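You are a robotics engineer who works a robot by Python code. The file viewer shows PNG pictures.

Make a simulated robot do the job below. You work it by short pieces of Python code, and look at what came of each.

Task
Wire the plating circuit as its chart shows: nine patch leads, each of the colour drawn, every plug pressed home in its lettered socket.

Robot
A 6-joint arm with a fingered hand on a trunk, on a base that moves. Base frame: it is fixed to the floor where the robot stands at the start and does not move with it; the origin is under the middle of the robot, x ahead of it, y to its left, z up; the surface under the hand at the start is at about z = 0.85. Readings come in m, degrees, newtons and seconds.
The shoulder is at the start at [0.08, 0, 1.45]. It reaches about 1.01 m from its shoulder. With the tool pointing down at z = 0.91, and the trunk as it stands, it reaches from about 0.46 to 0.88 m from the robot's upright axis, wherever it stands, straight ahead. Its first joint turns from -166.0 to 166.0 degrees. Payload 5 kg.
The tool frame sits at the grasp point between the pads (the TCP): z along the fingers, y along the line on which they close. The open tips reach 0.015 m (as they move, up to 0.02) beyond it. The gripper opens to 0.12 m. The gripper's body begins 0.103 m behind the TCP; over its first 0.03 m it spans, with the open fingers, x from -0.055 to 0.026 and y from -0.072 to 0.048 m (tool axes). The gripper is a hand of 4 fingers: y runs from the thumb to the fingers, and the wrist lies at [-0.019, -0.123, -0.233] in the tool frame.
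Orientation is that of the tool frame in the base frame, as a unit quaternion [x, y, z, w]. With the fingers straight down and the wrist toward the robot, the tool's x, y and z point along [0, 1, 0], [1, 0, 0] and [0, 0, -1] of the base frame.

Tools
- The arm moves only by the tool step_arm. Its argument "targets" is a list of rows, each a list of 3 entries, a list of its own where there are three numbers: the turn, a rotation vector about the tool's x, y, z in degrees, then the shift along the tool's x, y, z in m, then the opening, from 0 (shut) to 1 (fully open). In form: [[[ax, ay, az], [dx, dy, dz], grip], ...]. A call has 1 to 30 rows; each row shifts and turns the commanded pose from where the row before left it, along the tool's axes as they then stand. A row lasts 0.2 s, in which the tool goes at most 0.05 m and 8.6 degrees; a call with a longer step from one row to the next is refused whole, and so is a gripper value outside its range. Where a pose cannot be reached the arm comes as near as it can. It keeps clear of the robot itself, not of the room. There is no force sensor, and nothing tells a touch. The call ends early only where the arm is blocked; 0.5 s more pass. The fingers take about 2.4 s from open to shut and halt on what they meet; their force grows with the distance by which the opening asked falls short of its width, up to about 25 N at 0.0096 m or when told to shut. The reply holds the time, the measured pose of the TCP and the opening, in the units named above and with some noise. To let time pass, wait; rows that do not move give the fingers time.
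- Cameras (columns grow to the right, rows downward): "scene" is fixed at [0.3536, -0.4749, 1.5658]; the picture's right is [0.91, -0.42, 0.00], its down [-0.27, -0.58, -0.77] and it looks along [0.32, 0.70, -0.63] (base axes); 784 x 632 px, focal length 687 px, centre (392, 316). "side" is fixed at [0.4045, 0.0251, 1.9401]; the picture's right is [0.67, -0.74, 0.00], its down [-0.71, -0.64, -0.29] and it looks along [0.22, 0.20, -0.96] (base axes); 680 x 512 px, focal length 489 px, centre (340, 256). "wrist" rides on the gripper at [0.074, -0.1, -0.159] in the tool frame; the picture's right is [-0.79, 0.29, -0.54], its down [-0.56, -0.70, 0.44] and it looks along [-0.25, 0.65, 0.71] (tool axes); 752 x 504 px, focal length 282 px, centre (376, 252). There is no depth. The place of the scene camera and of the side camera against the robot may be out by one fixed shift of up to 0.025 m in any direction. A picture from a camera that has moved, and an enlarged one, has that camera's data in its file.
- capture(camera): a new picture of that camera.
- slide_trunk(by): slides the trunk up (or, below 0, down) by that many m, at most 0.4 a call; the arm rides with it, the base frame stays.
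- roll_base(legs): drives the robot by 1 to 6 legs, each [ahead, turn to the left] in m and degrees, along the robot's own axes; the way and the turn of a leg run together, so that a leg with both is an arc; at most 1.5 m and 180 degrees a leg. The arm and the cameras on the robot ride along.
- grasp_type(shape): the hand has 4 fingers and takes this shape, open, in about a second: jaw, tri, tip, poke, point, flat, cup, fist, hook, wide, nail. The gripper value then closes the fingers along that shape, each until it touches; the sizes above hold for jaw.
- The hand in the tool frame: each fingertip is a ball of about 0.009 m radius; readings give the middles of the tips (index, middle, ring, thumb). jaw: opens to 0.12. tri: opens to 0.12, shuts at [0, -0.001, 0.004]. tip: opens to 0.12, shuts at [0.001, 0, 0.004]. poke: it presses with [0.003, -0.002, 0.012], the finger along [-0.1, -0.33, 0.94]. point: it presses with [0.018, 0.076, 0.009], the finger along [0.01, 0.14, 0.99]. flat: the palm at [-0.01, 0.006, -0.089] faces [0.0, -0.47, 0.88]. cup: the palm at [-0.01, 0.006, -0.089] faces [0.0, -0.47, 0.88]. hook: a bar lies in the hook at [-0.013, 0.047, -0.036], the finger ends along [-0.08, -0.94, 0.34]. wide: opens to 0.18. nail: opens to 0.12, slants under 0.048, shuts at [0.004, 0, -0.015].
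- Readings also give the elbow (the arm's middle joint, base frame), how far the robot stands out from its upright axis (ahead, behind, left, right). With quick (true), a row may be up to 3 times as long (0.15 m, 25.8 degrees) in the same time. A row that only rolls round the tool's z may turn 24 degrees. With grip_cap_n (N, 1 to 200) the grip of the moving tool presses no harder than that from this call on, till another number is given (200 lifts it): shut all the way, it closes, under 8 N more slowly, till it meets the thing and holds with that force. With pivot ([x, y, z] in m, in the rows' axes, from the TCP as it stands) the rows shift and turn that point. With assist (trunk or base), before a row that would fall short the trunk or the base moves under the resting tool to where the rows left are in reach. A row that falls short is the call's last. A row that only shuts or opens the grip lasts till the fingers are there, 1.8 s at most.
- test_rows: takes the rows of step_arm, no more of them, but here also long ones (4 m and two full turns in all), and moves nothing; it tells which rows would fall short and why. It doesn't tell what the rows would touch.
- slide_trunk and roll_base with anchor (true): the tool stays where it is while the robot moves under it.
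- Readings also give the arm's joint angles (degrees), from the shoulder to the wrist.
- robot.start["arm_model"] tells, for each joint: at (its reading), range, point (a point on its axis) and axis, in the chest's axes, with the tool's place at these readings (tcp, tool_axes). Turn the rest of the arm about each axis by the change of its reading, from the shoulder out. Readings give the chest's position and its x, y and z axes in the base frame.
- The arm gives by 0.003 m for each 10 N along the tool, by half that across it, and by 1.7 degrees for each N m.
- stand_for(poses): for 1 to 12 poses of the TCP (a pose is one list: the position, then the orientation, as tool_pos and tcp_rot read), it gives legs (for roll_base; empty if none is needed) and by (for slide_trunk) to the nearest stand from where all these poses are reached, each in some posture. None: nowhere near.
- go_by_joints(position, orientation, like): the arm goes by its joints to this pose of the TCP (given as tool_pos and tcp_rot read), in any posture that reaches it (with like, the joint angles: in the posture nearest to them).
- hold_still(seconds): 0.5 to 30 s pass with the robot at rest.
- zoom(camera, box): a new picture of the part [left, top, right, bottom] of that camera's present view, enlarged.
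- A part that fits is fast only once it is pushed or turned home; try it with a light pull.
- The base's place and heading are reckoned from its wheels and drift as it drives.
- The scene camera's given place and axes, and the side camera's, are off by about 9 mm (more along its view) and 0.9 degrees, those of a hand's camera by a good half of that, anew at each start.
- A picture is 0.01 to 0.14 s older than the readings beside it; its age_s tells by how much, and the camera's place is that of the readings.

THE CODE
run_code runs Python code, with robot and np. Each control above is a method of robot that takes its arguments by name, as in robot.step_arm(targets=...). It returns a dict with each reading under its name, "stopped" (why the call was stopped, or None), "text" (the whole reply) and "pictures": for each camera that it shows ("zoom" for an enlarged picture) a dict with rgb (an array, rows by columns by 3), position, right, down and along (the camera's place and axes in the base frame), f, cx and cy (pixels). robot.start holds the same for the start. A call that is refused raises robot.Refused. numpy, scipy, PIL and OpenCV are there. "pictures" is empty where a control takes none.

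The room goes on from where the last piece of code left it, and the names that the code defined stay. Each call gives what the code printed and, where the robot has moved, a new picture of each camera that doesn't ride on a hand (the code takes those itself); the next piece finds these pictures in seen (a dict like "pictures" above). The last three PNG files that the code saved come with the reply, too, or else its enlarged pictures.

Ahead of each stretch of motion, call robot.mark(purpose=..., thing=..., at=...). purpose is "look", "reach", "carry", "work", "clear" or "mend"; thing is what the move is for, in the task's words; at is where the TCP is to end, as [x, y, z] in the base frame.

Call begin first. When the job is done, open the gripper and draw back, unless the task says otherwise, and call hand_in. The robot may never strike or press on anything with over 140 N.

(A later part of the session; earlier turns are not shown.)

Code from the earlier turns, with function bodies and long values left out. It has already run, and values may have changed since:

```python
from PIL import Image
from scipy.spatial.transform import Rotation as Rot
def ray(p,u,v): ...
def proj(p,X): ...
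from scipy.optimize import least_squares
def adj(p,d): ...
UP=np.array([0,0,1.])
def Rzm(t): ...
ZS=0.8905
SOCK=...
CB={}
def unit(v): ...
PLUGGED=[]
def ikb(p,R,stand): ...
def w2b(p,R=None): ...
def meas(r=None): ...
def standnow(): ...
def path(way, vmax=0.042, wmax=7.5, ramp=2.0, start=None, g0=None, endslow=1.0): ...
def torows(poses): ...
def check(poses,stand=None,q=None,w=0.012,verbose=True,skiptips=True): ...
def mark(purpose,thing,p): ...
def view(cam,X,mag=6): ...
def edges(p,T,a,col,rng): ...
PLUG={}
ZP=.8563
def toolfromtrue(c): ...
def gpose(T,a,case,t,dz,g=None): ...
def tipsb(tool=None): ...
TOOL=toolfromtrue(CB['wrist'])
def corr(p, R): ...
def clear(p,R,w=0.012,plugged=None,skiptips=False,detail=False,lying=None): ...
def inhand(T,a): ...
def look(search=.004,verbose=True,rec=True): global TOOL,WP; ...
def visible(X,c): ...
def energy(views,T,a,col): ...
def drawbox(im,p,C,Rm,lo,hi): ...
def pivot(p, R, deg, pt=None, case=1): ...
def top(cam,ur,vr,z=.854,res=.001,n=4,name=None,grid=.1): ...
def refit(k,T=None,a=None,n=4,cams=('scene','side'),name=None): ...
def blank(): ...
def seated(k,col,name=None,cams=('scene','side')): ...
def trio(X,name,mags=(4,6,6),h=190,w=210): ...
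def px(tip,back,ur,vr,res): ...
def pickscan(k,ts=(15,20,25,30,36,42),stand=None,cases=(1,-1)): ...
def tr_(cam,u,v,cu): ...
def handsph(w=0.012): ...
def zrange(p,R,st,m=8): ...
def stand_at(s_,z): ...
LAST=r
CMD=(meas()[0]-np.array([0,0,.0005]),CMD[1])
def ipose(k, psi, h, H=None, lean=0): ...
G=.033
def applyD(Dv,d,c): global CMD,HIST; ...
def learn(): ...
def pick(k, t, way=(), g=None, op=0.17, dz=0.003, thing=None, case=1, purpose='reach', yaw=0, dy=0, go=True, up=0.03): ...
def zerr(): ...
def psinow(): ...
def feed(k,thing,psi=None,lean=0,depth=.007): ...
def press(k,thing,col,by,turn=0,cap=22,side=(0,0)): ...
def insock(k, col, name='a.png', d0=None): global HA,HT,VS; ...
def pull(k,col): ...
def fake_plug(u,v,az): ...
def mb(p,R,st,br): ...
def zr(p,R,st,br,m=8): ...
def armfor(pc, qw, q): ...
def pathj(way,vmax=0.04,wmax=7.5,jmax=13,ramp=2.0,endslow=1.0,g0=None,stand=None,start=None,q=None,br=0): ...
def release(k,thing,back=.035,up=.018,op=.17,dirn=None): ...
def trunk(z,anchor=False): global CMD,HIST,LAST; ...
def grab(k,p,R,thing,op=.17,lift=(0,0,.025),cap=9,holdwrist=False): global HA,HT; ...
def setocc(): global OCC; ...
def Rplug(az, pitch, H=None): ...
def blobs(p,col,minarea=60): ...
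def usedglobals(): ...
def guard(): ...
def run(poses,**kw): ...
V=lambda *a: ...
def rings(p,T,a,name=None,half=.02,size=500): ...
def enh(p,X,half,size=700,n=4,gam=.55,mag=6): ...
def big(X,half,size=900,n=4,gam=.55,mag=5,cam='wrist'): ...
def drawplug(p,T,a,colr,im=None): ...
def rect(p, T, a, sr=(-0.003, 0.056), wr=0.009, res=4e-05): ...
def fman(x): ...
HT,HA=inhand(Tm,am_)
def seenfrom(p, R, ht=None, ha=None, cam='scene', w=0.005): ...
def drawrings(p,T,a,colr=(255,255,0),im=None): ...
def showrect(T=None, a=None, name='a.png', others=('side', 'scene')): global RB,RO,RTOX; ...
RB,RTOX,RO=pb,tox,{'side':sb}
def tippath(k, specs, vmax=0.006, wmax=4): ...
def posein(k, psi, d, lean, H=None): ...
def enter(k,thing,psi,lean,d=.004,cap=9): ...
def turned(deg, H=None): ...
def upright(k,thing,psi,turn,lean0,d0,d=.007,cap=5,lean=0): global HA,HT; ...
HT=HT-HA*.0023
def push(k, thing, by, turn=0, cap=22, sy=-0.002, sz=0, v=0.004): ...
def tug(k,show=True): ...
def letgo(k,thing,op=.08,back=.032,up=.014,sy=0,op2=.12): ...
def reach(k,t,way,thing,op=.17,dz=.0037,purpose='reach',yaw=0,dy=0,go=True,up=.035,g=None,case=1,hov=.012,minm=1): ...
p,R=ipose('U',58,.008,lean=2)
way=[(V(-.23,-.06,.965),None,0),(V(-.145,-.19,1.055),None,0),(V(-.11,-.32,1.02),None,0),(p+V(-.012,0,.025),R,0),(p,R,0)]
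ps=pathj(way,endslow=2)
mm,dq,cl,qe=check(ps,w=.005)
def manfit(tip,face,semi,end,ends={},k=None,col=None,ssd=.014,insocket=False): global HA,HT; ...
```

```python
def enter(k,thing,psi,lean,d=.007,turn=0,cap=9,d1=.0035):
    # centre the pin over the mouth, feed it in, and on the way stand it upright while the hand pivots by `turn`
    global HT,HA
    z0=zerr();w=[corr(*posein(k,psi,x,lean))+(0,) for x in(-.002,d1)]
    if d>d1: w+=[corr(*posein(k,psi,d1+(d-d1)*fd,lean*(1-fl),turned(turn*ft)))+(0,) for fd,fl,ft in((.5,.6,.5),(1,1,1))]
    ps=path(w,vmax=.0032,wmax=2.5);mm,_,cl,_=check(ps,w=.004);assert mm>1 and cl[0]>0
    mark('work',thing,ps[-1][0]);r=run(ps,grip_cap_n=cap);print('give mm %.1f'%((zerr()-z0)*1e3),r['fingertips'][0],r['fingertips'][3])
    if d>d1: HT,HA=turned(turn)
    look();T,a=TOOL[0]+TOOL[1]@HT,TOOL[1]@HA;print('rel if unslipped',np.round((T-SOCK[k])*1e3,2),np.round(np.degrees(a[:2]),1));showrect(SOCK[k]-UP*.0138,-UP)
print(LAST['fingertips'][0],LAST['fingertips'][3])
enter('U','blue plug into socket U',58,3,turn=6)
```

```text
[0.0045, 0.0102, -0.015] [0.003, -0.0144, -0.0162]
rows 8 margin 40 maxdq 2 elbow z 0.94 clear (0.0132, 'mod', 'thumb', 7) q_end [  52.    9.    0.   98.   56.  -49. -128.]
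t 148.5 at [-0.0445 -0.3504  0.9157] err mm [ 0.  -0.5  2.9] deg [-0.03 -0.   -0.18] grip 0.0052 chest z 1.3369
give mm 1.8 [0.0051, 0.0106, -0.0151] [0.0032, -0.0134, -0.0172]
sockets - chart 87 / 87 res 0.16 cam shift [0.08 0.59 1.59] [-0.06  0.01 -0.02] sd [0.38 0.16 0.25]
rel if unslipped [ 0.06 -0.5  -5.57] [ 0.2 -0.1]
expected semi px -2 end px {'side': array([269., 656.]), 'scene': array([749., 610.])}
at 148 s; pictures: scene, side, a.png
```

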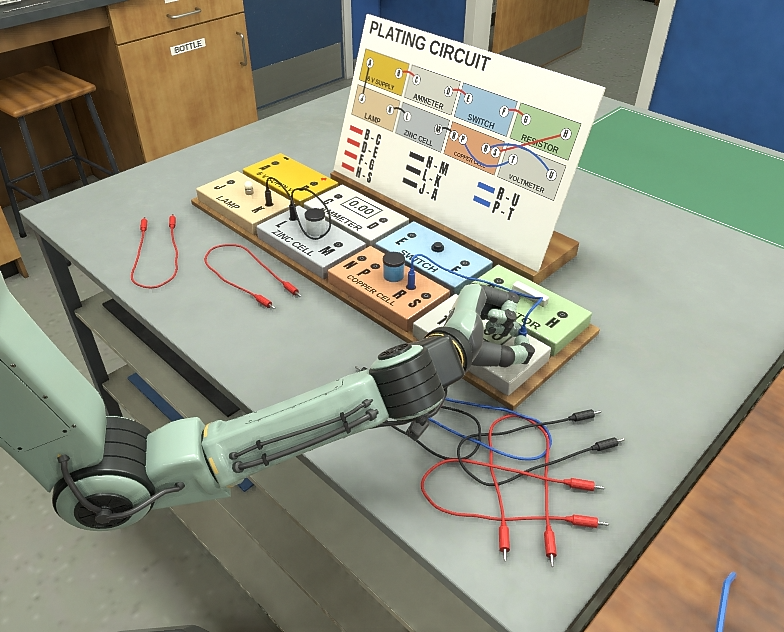

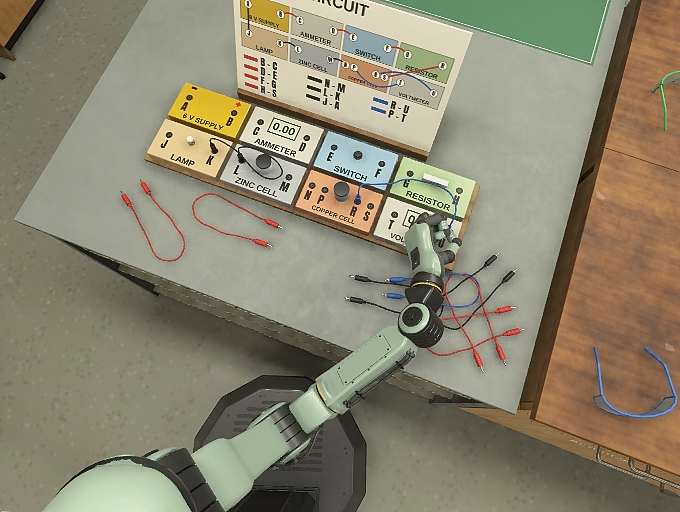

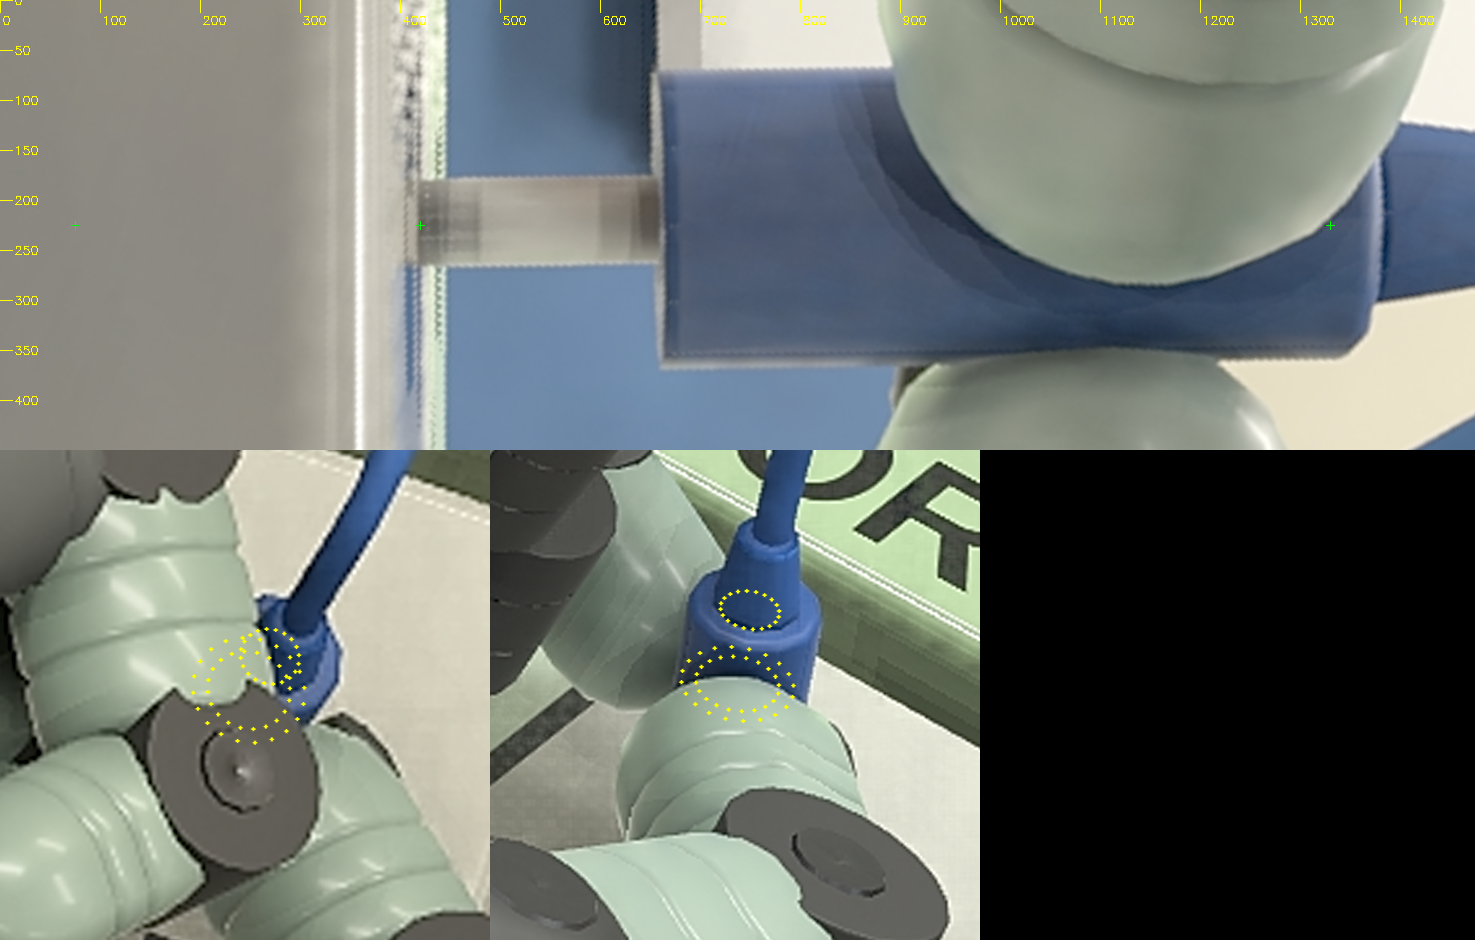

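```python
HT=HT-HA*.0013
push('U','press the blue plug home in socket U',.0135,turn=2,sz=-.001,sy=-.0015)
look();showrect(SOCK['U']-UP*.0138,-UP)
```

```text
rows 6 margin 44 maxdq 1 elbow z 0.94 clear (0.0001, 'mod', 'thumb', 5) q_end [  52.    9.    0.   96.   56.  -50. -128.]
cam [(0.0144, 'table', 'cam')]
t 150.1 at [-0.0465 -0.3506  0.9039] err mm [-0.3 -0.   5. ] deg [-0.18 -0.07  0.21] grip 0.0031 chest z 1.3368
give mm 2.1 [0.0047, 0.0107, -0.0133] [0.0009, -0.0117, -0.0166]
sockets - chart 85 / 85 res 0.15 cam shift [-0.21  0.53  1.83] [-0.    0.01  0.  ] sd [0.38 0.18 0.26]
expected semi px 3 end px {'side': array([269., 656.]), 'scene': array([749., 610.])}
at 150 s; pictures: scene, side, a.png
```

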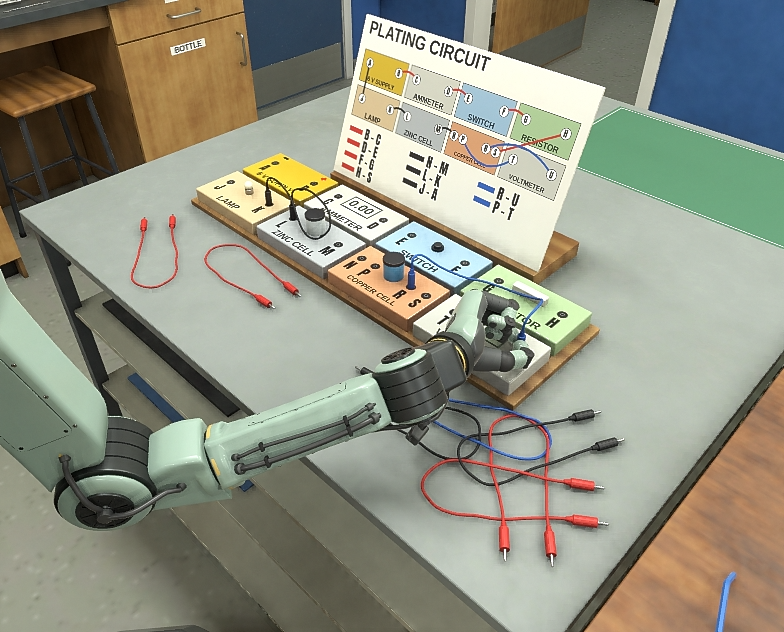

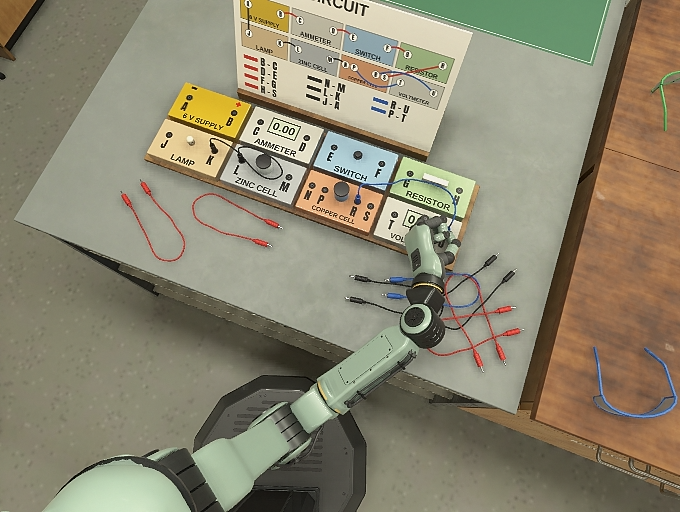

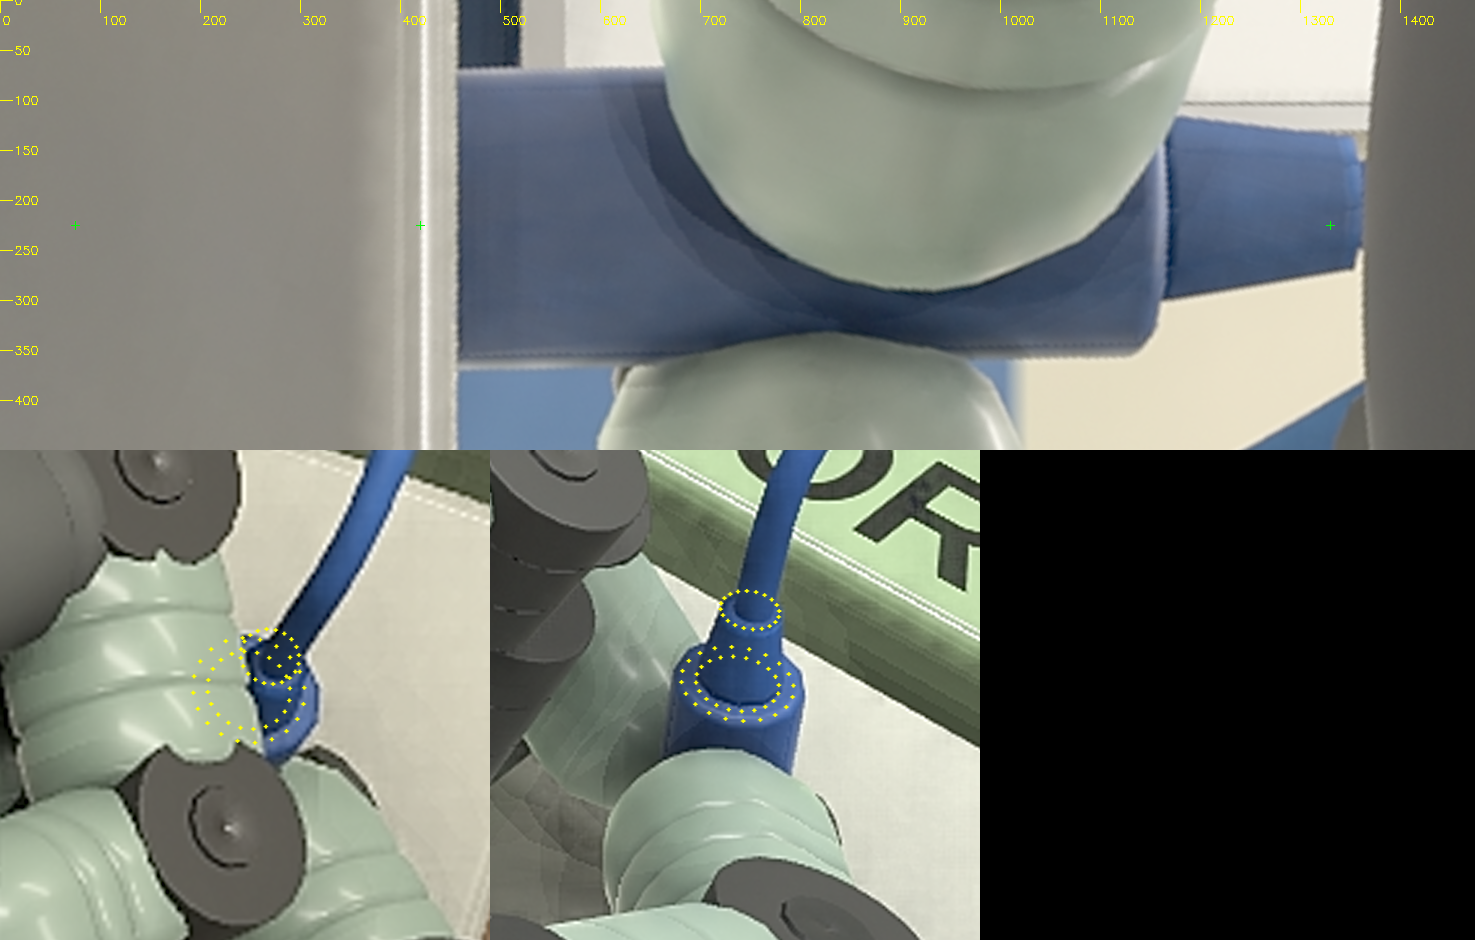

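```python
push('U','press the blue plug home in socket U',.0025,sy=.0007)
look();showrect(SOCK['U']-UP*.0138,-UP,'b.png',others=())
def sliver(name,k):
    pass
Image.open('b.png').crop((0,0,1475,450)).save('b.png')
```

```text
rows 3 margin 44 maxdq 1 elbow z 0.94 clear (-0.0024, 'mod', 'thumb', 2) q_end [  52.    9.    0.   96.   56.  -50. -128.]
cam [(0.0119, 'table', 'cam')]
t 150.8 at [-0.0457 -0.3509  0.9031] err mm [ 0.2 -0.9  6.7] deg [-0.34 -0.17  0.14] grip 0.0026 chest z 1.336
give mm 1.7 [0.0047, 0.0107, -0.0133] [0.0009, -0.0117, -0.0166]
sockets - chart 85 / 85 res 0.15 cam shift [0.88 0.68 1.68] [ 0.02 -0.03 -0.04] sd [0.38 0.18 0.26]
expected semi px 4 end px {}
at 151 s; pictures: scene, side, b.png
```

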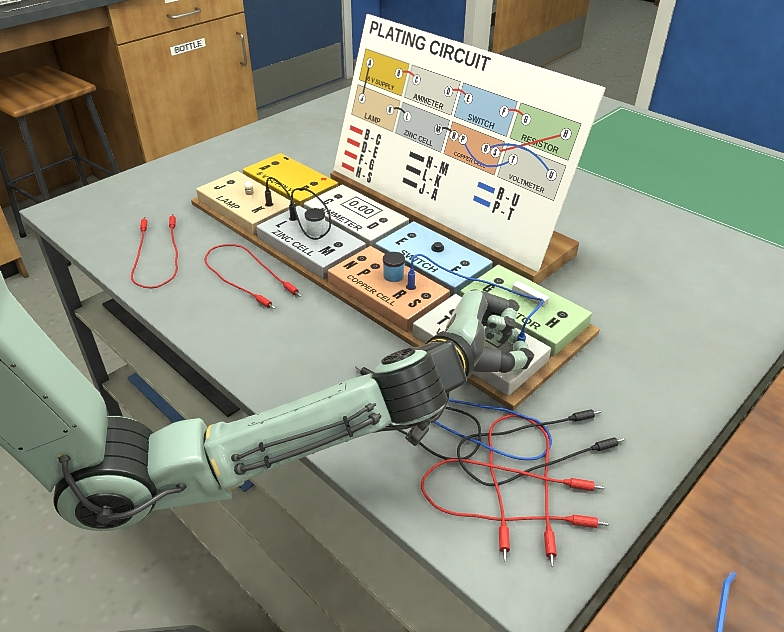

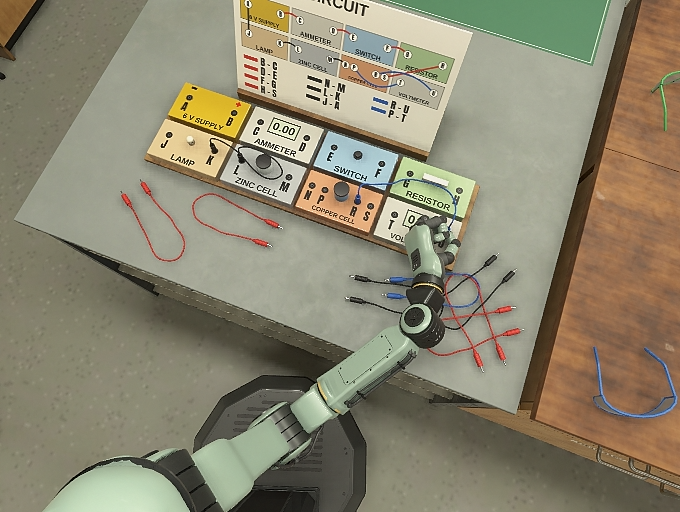

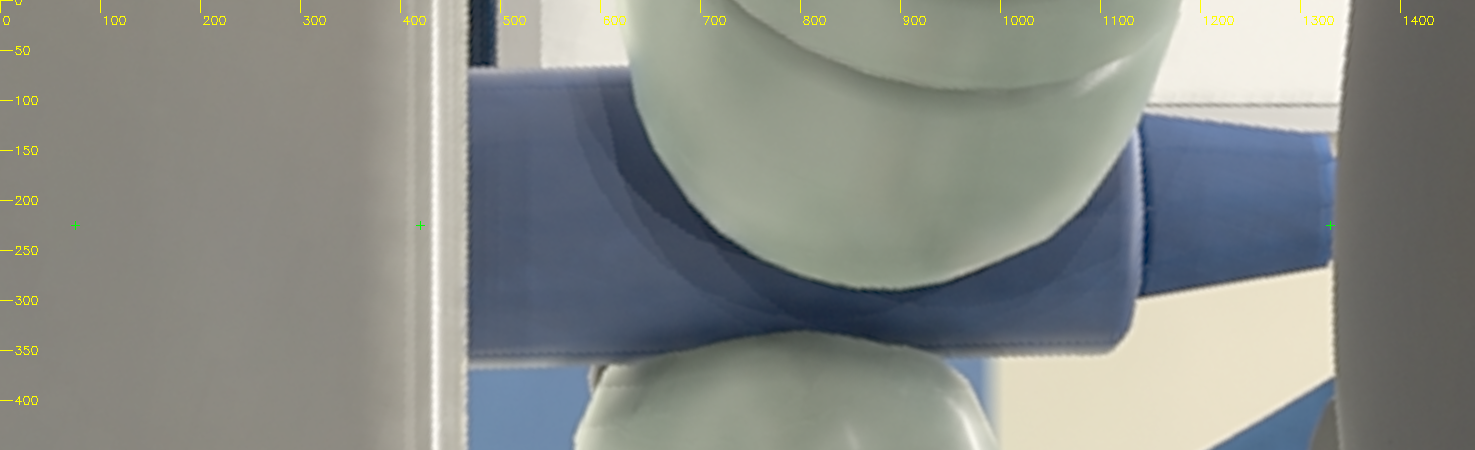

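```python
def homecheck(k,name='a.png'):
    showrect(SOCK[k]-UP*.0138,-UP,name,others=());Image.open(name).crop((300,40,1475,420)).resize((783,253),Image.LANCZOS).save(name)
tug('U',show=False);homecheck('U')
OCC=None
for k in('R3a','R3b','R4a','R4b','K3a','K3b'): refit(k,cams=('scene','side'))
st=standnow()
for k in('R3a','R3b','K3a','K3b','R4a','R4b'):
  for t in(12,16):
    p,R=gpose(*PLUG[k],1,t,.0037);so=ikb(p,R,st);print(k,t,zr(p,R,st,0),zr(p,R,st,1),np.round(np.degrees(so[0])) if so else None,clear(p,R,.02,skiptips=True,detail=True,lying={kk:v for kk,v in PLUG.items() if kk!=k})[:2])
```

```text
t 151.8 at [-0.0452 -0.3501  0.9032] err mm [ 0.7 -0.1 -0.7] deg [-0.34  0.19  0.19] grip 0.0023 chest z 1.3353
hand rose mm 0.1 [0.0047, 0.0107, -0.0133] [0.0021, -0.0124, -0.016]
sockets - chart 84 / 84 res 0.19 cam shift [-0.19 -0.07  1.67] [-0.01 -0.02  0.11] sd [0.38 0.18 0.26]
expected semi px 2 end px {}
R3a energy [np.float64(89.9), np.float64(89.6), np.float64(89.5), np.float64(89.0), np.float64(88.0)] tip spread mm [0.02 0.01 0.02]
plug tip [-0.1508 -0.5478  0.8557] axis [ 0.561  -0.8267 -0.0421] inl [60, 50] sd mm [0.03 0.02 0.05]
R3b energy [np.float64(91.8), np.float64(91.5), np.float64(91.2), np.float64(91.1), np.float64(89.9)] tip spread mm [0.02 0.02 0.03]
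plug tip [-0.1923 -0.5778  0.8561] axis [ 0.5755 -0.8178 -0.0104] inl [60, 51] sd mm [0.03 0.02 0.06]
R4a energy [np.float64(93.1), np.float64(92.9), np.float64(91.6), np.float64(91.6), np.float64(91.3)] tip spread mm [0.02 0.02 0.06]
plug tip [-0.2832 -0.5609  0.8561] axis [-0.7698 -0.6373 -0.0354] inl [63, 48] sd mm [0.04 0.02 0.08]
R4b energy [np.float64(91.4), np.float64(91.2), np.float64(90.7), np.float64(90.5), np.float64(88.1)] tip spread mm [0.01 0.03 0.01]
plug tip [-0.3144 -0.519   0.8574] axis [-0.7802 -0.6244  0.0378] inl [62, 54] sd mm [0.04 0.02 0.09]
K3a energy [np.float64(72.8), np.float64(72.6), np.float64(72.6), np.float64(72.6), np.float64(72.6)] tip spread mm [0.   0.01 0.03]
plug tip [-0.0436 -0.4784  0.8557] axis [ 0.882  -0.4676 -0.0585] inl [62, 56] sd mm [0.04 0.02 0.05]
K3b energy [np.float64(70.8), np.float64(70.7), np.float64(70.7), np.float64(70.7), np.float64(70.7)] tip spread mm [0.   0.   0.01]
plug tip [-0.0649 -0.526   0.8561] axis [ 0.8937 -0.4474 -0.0344] inl [59, 55] sd mm [0.04 0.02 0.05]
R3a 12 134-148 134-148 [  46.   38.    0.   63.  -39. -107.  113.] [(0.004, 'R3b', 'index'), (0.0048, 'table', 'thumb')]
R3a 16 134-148 134-148 [  45.   36.    0.   66.  -41. -105.  115.] [(0.004, 'R3b', 'index'), (0.0045, 'table', 'thumb')]
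R3b 12 134-150 134-150 [  51.   34.    0.   71.  -40. -106.  106.] [(-0.004, 'R3a', 'thumb'), (0.0028, 'R4a', 'ring')]
R3b 16 132-152 132-152 [  50.   32.    0.   74.  -41. -104.  108.] [(-0.0042, 'R3a', 'thumb'), (0.0004, 'R4a', 'ring')]
K3a 12 124-148 124-148 [ 39.  38.   0.  63. -38. -94.  97.] [(0.0044, 'K3b', 'index'), (0.0048, 'table', 'thumb')]
K3a 16 124-148 124-148 [ 39.  36.   0.  67. -39. -92.  99.] [(0.0044, 'K3b', 'index'), (0.0045, 'table', 'thumb')]
K3b 12 124-148 124-148 [ 44.  37.   0.  65. -37. -91.  91.] [(-0.0036, 'K3a', 'thumb'), (0.0048, 'table', 'thumb')]
K3b 16 124-150 124-150 [ 44.  35.   0.  68. -38. -89.  93.] [(-0.0038, 'K3a', 'thumb'), (0.0045, 'table', 'thumb')]
R4a 12 - - None [(0.0039, 'R4b', 'index'), (0.0048, 'table', 'thumb')]
R4a 16 - - None [(0.0039, 'R4b', 'index'), (0.0045, 'table', 'thumb')]
R4b 12 - - [  60.   47.    0.   46.   -4. -132. -167.] [(-0.0043, 'R4a', 'thumb'), (0.0048, 'table', 'thumb')]
R4b 16 - - [  59.   48.    0.   44.   -7. -131. -166.] [(-0.0045, 'R4a', 'thumb'), (0.0045, 'table', 'thumb')]
at 152 s; pictures: scene, side, a.png
```

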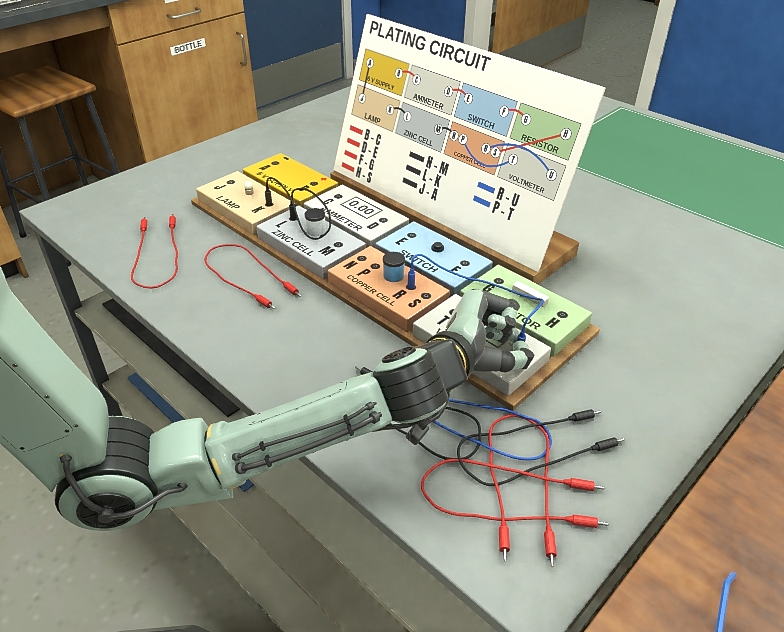

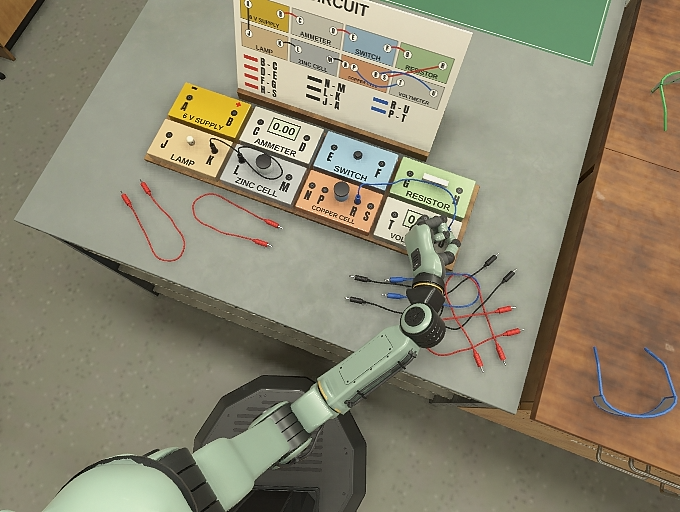

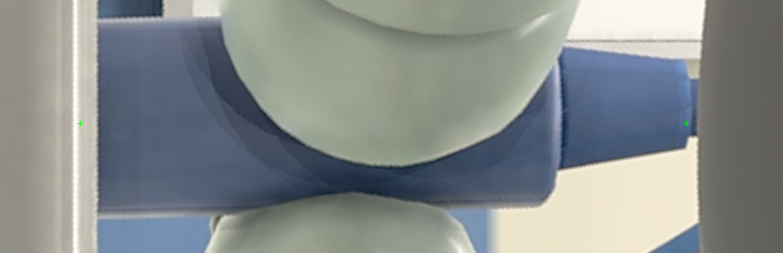

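```python
hd=letgo('U','blue plug in socket U',op=.1,op2=.15);PLUGGED.append('U')
cp=w2b(*CMD)[0]
way=[(cp+V(-.035,.01,.05),None,.16),(V(-.14,-.42,1.03),None,.16)]
p,R,ps=reach('R3a',16,way,'red lead',op=.16,go=False,up=.05)
for x in ps[::3]: print(np.round(x[0],3),np.round(x[1][:,2],2),round(mb(x[0],x[1],standnow(),0)),clear(x[0],x[1],.02))
```

```text
rows 5 margin 42 maxdq 3 elbow z 0.93 clear (0.0056, 'mod', 'thumb', 0) q_end [  52.    5.    0.  105.   53.  -53. -123.]
t 154.3 at [-0.0736 -0.3331  0.9184] err mm [-0.6 -0.   0.5] deg [-0.18 -0.07  0.21] grip 0.0173 chest z 1.3355
rows 33 margin 4 maxdq 13 elbow z 0.93 clear (0.0165, 'table', 'thumb', 32) q_end [  45.   36.    0.   68.  -41. -107.  114.]
grasp clear [(0.0044, 'R3b', 'index'), (0.0045, 'table', 'thumb'), (0.024, 'K3b', 'thumb')] marg 10
[-0.077 -0.33   0.923] [ 0.79 -0.46 -0.39] 40 (0.0244, 'mod', 'thumb')
[-0.106 -0.323  0.965] [ 0.66 -0.45 -0.61] 29 (0.0672, 'pU', 'index')
[-0.121 -0.344  0.997] [ 0.51 -0.4  -0.76] 23 (0.0902, 'pU', 'index')
[-0.131 -0.382  1.019] [ 0.39 -0.33 -0.86] 22 (0.1161, 'pU', 'index')
[-0.138 -0.414  1.03 ] [ 0.33 -0.22 -0.92] 23 (0.1417, 'pU', 'index')
[-0.145 -0.437  1.026] [ 0.31 -0.1  -0.94] 26 (0.1522, 'mod', 'thumb')
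[-0.151 -0.457  1.014] [ 0.33 -0.02 -0.94] 23 (0.1484, 'mod', 'thumb')
[-0.157 -0.476  0.995] [ 0.36 -0.   -0.93] 17 (0.1393, 'mod', 'thumb')
[-0.162 -0.495  0.971] [ 0.38 -0.06 -0.92] 12 (0.1148, 'bench', 'index')
[-0.167 -0.513  0.937] [ 0.31 -0.17 -0.94] 7 (0.0895, 'bench', 'index')
[-0.17  -0.522  0.878] [ 0.14 -0.23 -0.96] 5 (0.0338, 'table', 'thumb')
at 154 s; pictures: scene, side
```

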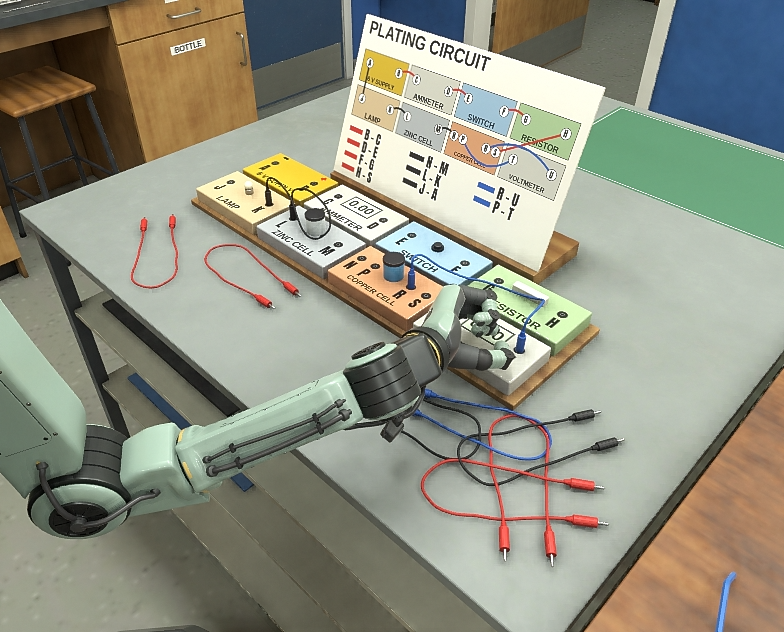

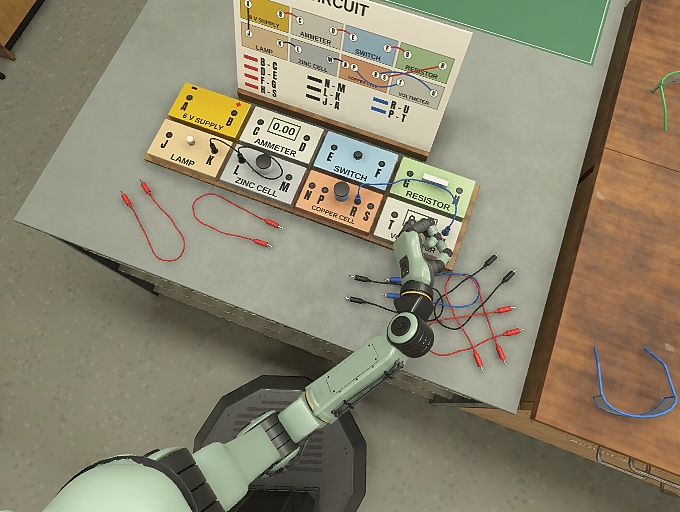

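```python
def tested(ps):
    r=robot.test_rows(targets=torows(ps[:30]));t=r['text'];return t
def reach(k,t,way,thing,op=.17,dz=.0037,purpose='reach',yaw=0,dy=0,go=True,up=.035,g=None,case=1,hov=.012,minm=1,br=0):
    T,a=PLUG[k];a2=Rzm(np.radians(yaw))@a;C=T-a*(g or G)
    p,R=gpose(C+unit([a2[0],a2[1],0])*.03,a2,case,t,dz,.03);p=p+R[:,1]*dy
    for wm,jm in((7.5,13),(8.3,15),(8.5,18)):
        ps=pathj(list(way)+[(p+UP*up,R,op),(p+UP*hov,R,op)],endslow=1.5,wmax=wm,jmax=jm,br=br)
        if len(ps)<=30: break
    mm,dq,cl,_=check(ps)
    print('grasp clear',clear(p,R,round(op*.12,3),skiptips=True,detail=True,lying={kk:v for kk,v in PLUG.items() if kk!=k})[:3],'marg %.0f'%mb(p,R,standnow(),br))
    if go:
        assert mm>minm and cl[0]>.002 and dq<25
        mark(purpose,thing,p);run(ps);learn()
    return p,R,ps
p,R,ps=reach('R3a',16,way,'red lead',op=.16,go=False,up=.032);print(tested(ps))
```

```text
rows 30 margin 6 maxdq 13 elbow z 0.93 clear (0.0165, 'table', 'thumb', 29) q_end [  45.   36.    0.   68.  -41. -107.  114.]
grasp clear [(0.0044, 'R3b', 'index'), (0.0045, 'table', 'thumb'), (0.024, 'K3b', 'thumb')] marg 10
every row is in reach
fingertips at the last pose, as now bent (base frame): [[0.769, -0.128, 0.872], [0.761, -0.094, 0.909], [0.743, -0.078, 0.912], [0.789, -0.097, 0.874]]
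at 154 s; pictures: scene, side
```

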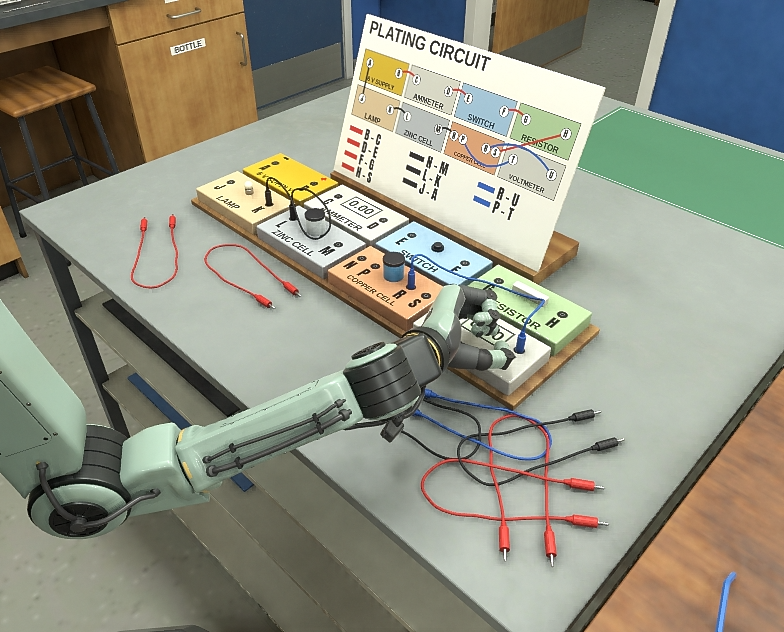

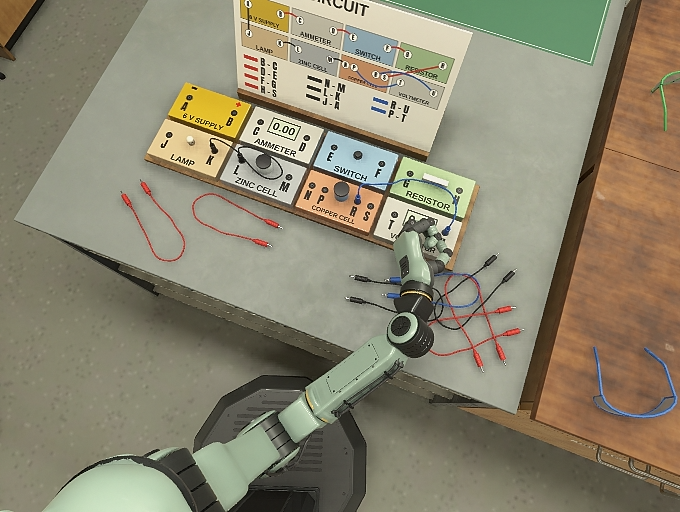

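```python
mark('reach','red lead for S-H',p);run(ps);learn();print(np.round(LAST['joint angles']))
look();setocc();refit('R3a',cams=('wrist','scene','side'),name='a.png')
```

```text
t 160.7 at [-0.1705 -0.5205  0.8566] err mm [-0.6  1.   0.9] deg [-0.14 -0.06 -0.12] grip 0.0174 chest z 1.3355
[  46.   36.    0.   68.  -42. -107.  114.]
no landmarks
R3a energy [np.float64(52.5), np.float64(52.4), np.float64(52.3), np.float64(52.2), np.float64(44.5)] tip spread mm [0. 0. 0.]
plug tip [-0.1507 -0.5478  0.8555] axis [ 0.557  -0.8295 -0.0409] inl [53, 24, 0] sd mm [0.05 0.03 0.08]
at 161 s; pictures: scene, side, a.png
```

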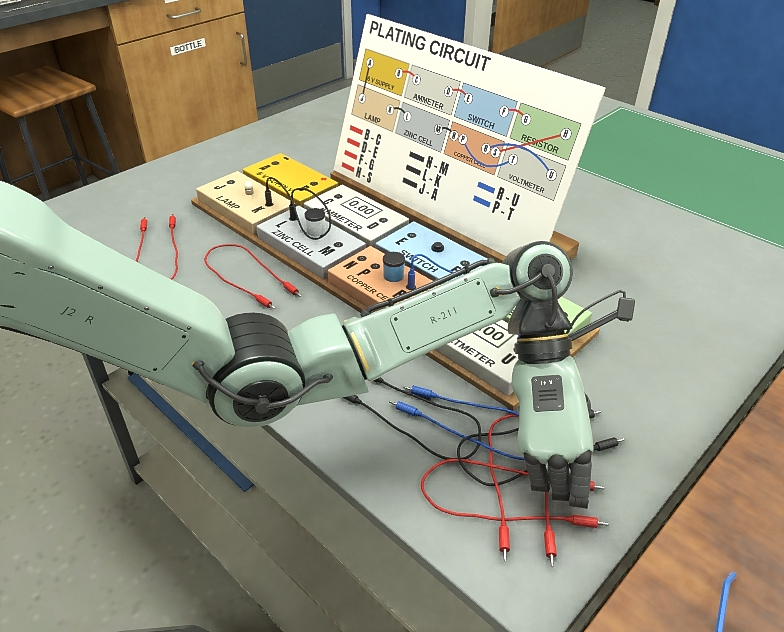

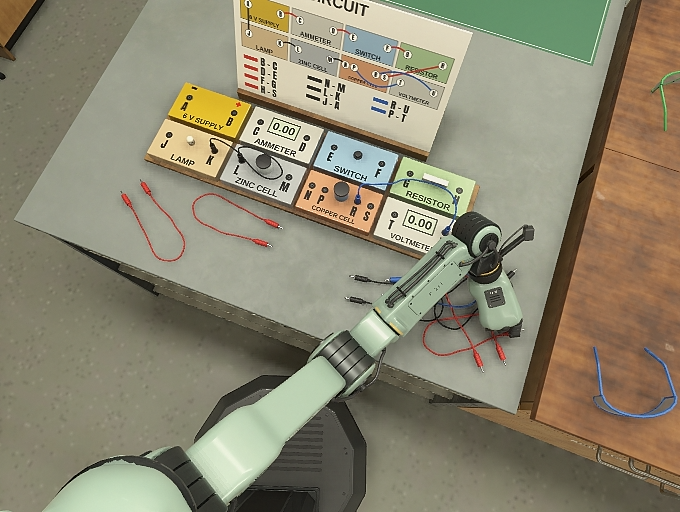

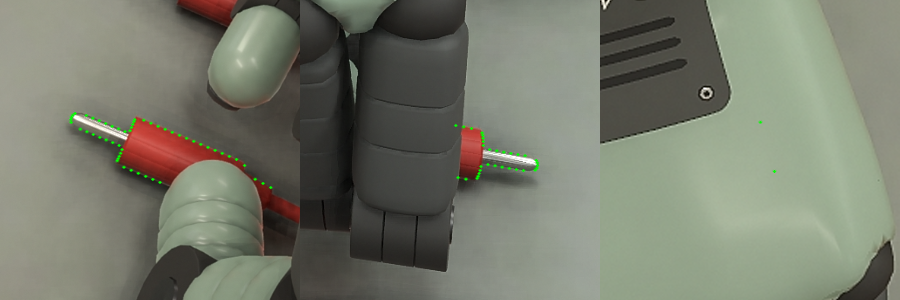

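```python
def lookplugs(keys):
    # wrist camera pose from lying plugs whose places the fixed cameras gave
    global TOOL
    setocc();c=CB['wrist'];vs={}
    for k in keys:
        T,a=PLUG[k];X=T-a*.025;uv=proj(c,X)
        if (X-c['position'])@c['along']>.05 and 20<uv[0]<730 and 20<uv[1]<484: vs[k]=view('wrist',X,4)
    x=np.zeros(6)
    for rg in(.003,.0015,.0008):
        Es={k:edges(dict(p,**{n:adj(c,x)[n] for n in('position','right','down','along')}),*PLUG[k],k[0],rg) for k,p in vs.items()}
        def f(x):
            cc=adj(c,x);r=[]
            for k,e in Es.items():
                if len(e['X']): q_=((proj(dict(vs[k],**{n:cc[n] for n in('position','right','down','along')}),e['X'])-e['uv'])*e['n']).sum(1)/e['sc']/max(rg/4,.0003);r+=list(np.sign(q_)*np.sqrt(2*np.log1p(q_*q_/2))*.4)
            return np.r_[r,(x[:3]-V(0,0,.001))/.0012,x[3:]/.0015]
        s=least_squares(f,x,x_scale=1e-3);x=s.x
    CB['wrist']=adj(c,x);TOOL=toolfromtrue(CB['wrist']);print('by plugs',{k:len(e['X']) for k,e in Es.items()},'cam shift',np.round(x[:3]*1e3,2),np.round(np.degrees(x[3:]),2))
def flat(k):
    T,a=PLUG[k];C=T-a*.028;a=unit(a*V(1,1,0));C[2]=ZP;return C+a*.028,a
def grab(k,p,R,thing,op=.17,lift=(0,0,.025),cap=9,holdwrist=False,fresh=True):
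    global HT,HA
    if fresh: look()
    pc,Rc=corr(p,R);print('corr mm',np.round((pc-p)*1e3,1))
    r=run(path([(pc+UP*.006,Rc,op),(pc,Rc,op)],vmax=.008)+[(pc,Rc,0)],grip_cap_n=5);print(r['fingertips'][0],r['fingertips'][3],'tips z',tipsb(w2b(*meas()))[[0,3],2])
    T,a=PLUG[k];tp,tR=w2b(*meas());HT,HA=tR.T@(T-tp),tR.T@a
    mark('carry',thing,pc+np.array(lift))
    ps=pathj([(pc+np.array(lift),np.array(r['joint angles'][4:]),0)],vmax=.008) if holdwrist else path([(pc+np.array(lift),Rc,0)],vmax=.008)
    r=run(ps,grip_cap_n=cap);print(r['fingertips'][0],r['fingertips'][3]);look();showrect()
PLUG['R3a']=(V(-.1508,-.5478,.8557),V(.561,-.8267,-.0421))
look();lookplugs(['R3a','R3b','R4a','R4b'])
p,R=gpose(*flat('R3a'),1,16,.0037);print(np.round((corr(p,R)[0]-p)*1e3,1));blank()
```

```text
no landmarks
by plugs {'R3a': 55, 'R3b': 44, 'R4a': 1, 'R4b': 0} cam shift [0.11 0.08 0.76] [ 0.01 -0.01  0.  ]
[ 0.6 -0.  -2.4]
at 161 s; pictures: z.png
```

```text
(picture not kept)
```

```python
grab('R3a',p+UP*.0003,R,'red lead for S-H',op=.16,lift=(-.004,.004,.02),fresh=False)
```

```text
corr mm [ 0.6 -0.  -2.4]
t 162.6 at [-0.1682 -0.5211  0.8436] err mm [1.1 0.5 1.9] deg [-0.04  0.08 -0.24] grip 0.0078 chest z 1.3355
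[0.0047, 0.0121, -0.0148] [0.0028, -0.0149, -0.0171] tips z [0.8591 0.8608]
t 164.1 at [-0.1735 -0.5182  0.863 ] err mm [-0.3 -0.7  1.3] deg [-0.04  0.08 -0.24] grip 0.0038 chest z 1.3355
[0.0055, 0.0098, -0.0145] [0.0031, -0.0139, -0.016]
no landmarks
expected semi px 2 end px {'side': array([138., 720.]), 'scene': array([620., 676.])}
at 164 s; pictures: scene, side, a.png
```

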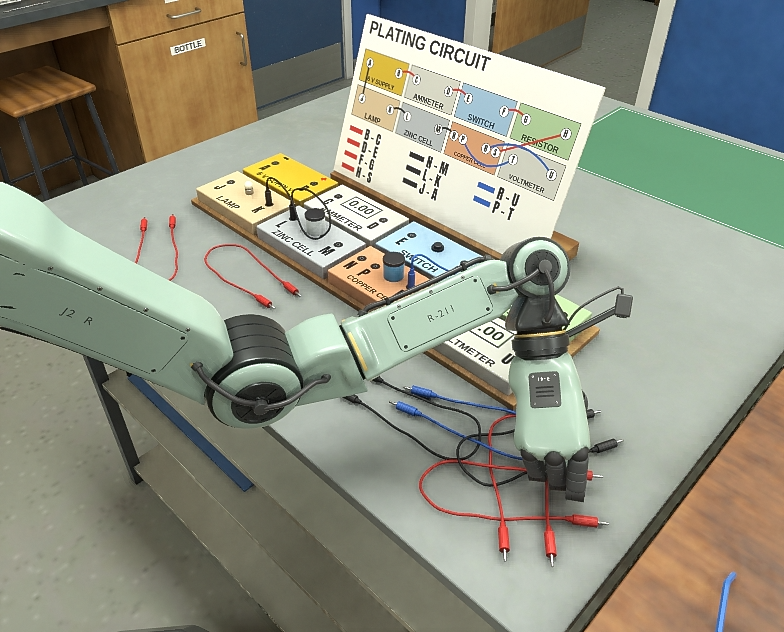

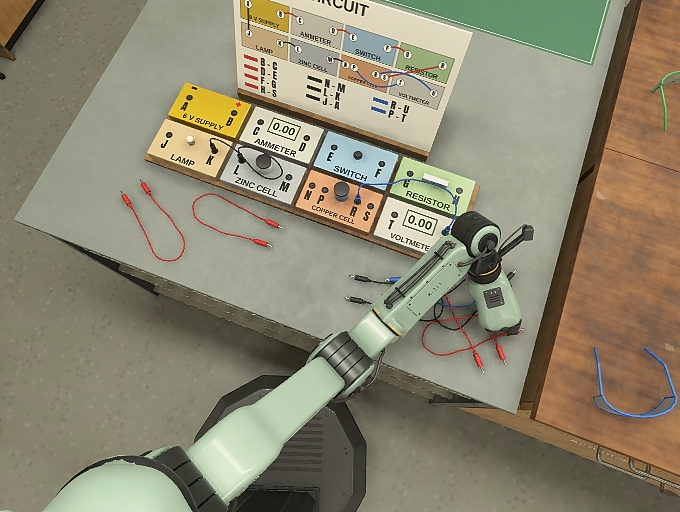

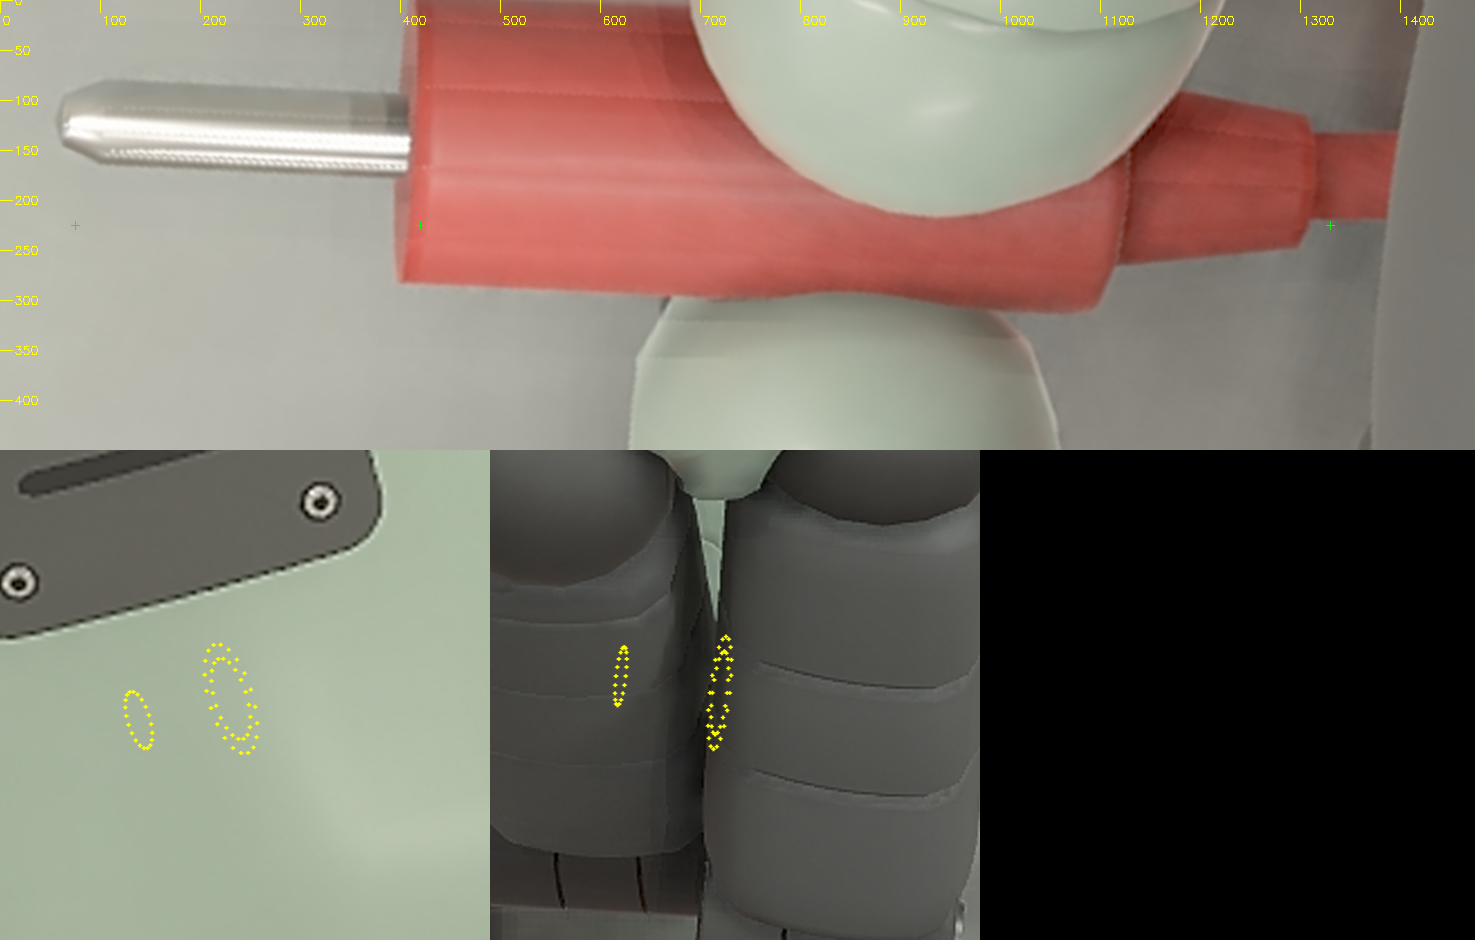

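```python
T_,a_=manfit((60,119),(408,134),8,(1303,178));PLUG.pop('R3a')
st=standnow()
for az in(-56,-30,0,30,60):
  for pit in(-45,-70,-90):
    R=Rplug(az,pit);p=V(-.22,-.42,1.12);so=ikb(p,R,st);print(az,pit,np.round(np.degrees(so[0])) if so else None,round(mb(p,R,st,0)))
```

```text
res max 0.3 [] in hand [ 0.0341 -0.0037 -0.0018] [ 0.9519 -0.0646  0.2994] t=17.5 tips [12.  13.1] sd [0.4 0.3 0.8] 
-56 -45 [  27.   23.    0.  119.  -75. -108.  116.] 7
-56 -70 [ 25.  13.   0. 114. -86. -91. 144.] 24
-56 -90 [  27.    9.    0.  104. -100.  -83.  171.] 1
-30 -45 [ 35.  13.   0. 136. -50. -94. 101.] 11
-30 -70 [ 34.  -1.   0. 131. -61. -66. 133.] 16
-30 -90 [ 34.  -4.   0. 120. -85. -53. 170.] 2
0 -45 [ 57.   8.   0. 143.  -4. -85.  77.] 4
0 -70 [ 59.  -6.   0. 137.   3. -45.  89.] 10
0 -90 [ 57. -10.   0. 126.  -3. -14. 107.] 11
30 -45 [ 76.  15.   0. 132.  40. -89.  52.] 15
30 -70 [ 79.   5.   0. 125.  60. -65.  49.] 22
30 -90 [ 77.  -1.   0. 116.  82. -48.  38.] 31
60 -45 [  81.   27.    0.  110.   67. -101.   32.] 14
60 -70 [ 83.  21.   0. 101.  84. -89.  34.] 26
60 -90 [ 82.  16.   0.  94.  99. -80.  33.] 35
at 164 s; pictures: none, as the robot has not moved
```

```python
way=[(V(-.185,-.495,.92),[-36,-104,110],0),(V(-.205,-.44,1.02),[0,-80,82],0),(V(-.215,-.405,1.125),[60,-65,47],0)]
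ps=pathj(way,vmax=.022);mm,dq,cl,qe=check(ps,w=.005);print(tested(ps))
for x in ps[::3]: print(np.round(x[0],3),np.round(x[1]@HA,2))
assert mm>3 and cl[0]>.003
mark('carry','red lead for S-H',ps[-1][0]+UP*.226);r=run(ps)
```

```text
rows 17 margin 7 maxdq 11 elbow z 0.93 clear (0.0284, 'table', 'thumb', 0) q_end [ 78.   5.   0. 126.  60. -65.  47.]
every row is in reach
fingertips at the last pose, as now bent (base frame): [[0.695, -0.037, 1.133], [0.649, -0.073, 1.121], [0.641, -0.079, 1.1], [0.675, -0.024, 1.132]]
[-0.174 -0.516  0.867] [ 0.62 -0.79  0.  ]
[-0.185 -0.494  0.921] [ 0.66 -0.71  0.26]
[-0.196 -0.467  0.97 ] [ 0.75 -0.47  0.47]
[-0.205 -0.441  1.017] [ 0.75 -0.17  0.64]
[-0.211 -0.419  1.075] [0.59 0.1  0.8 ]
[-0.215 -0.406  1.121] [0.32 0.22 0.92]
t 167.8 at [-0.2145 -0.4068  1.1267] err mm [ 0.5 -1.8  1.7] deg [ 0.1  -0.21 -0.24] grip 0.0035 chest z 1.3355
at 168 s; pictures: scene, side
```

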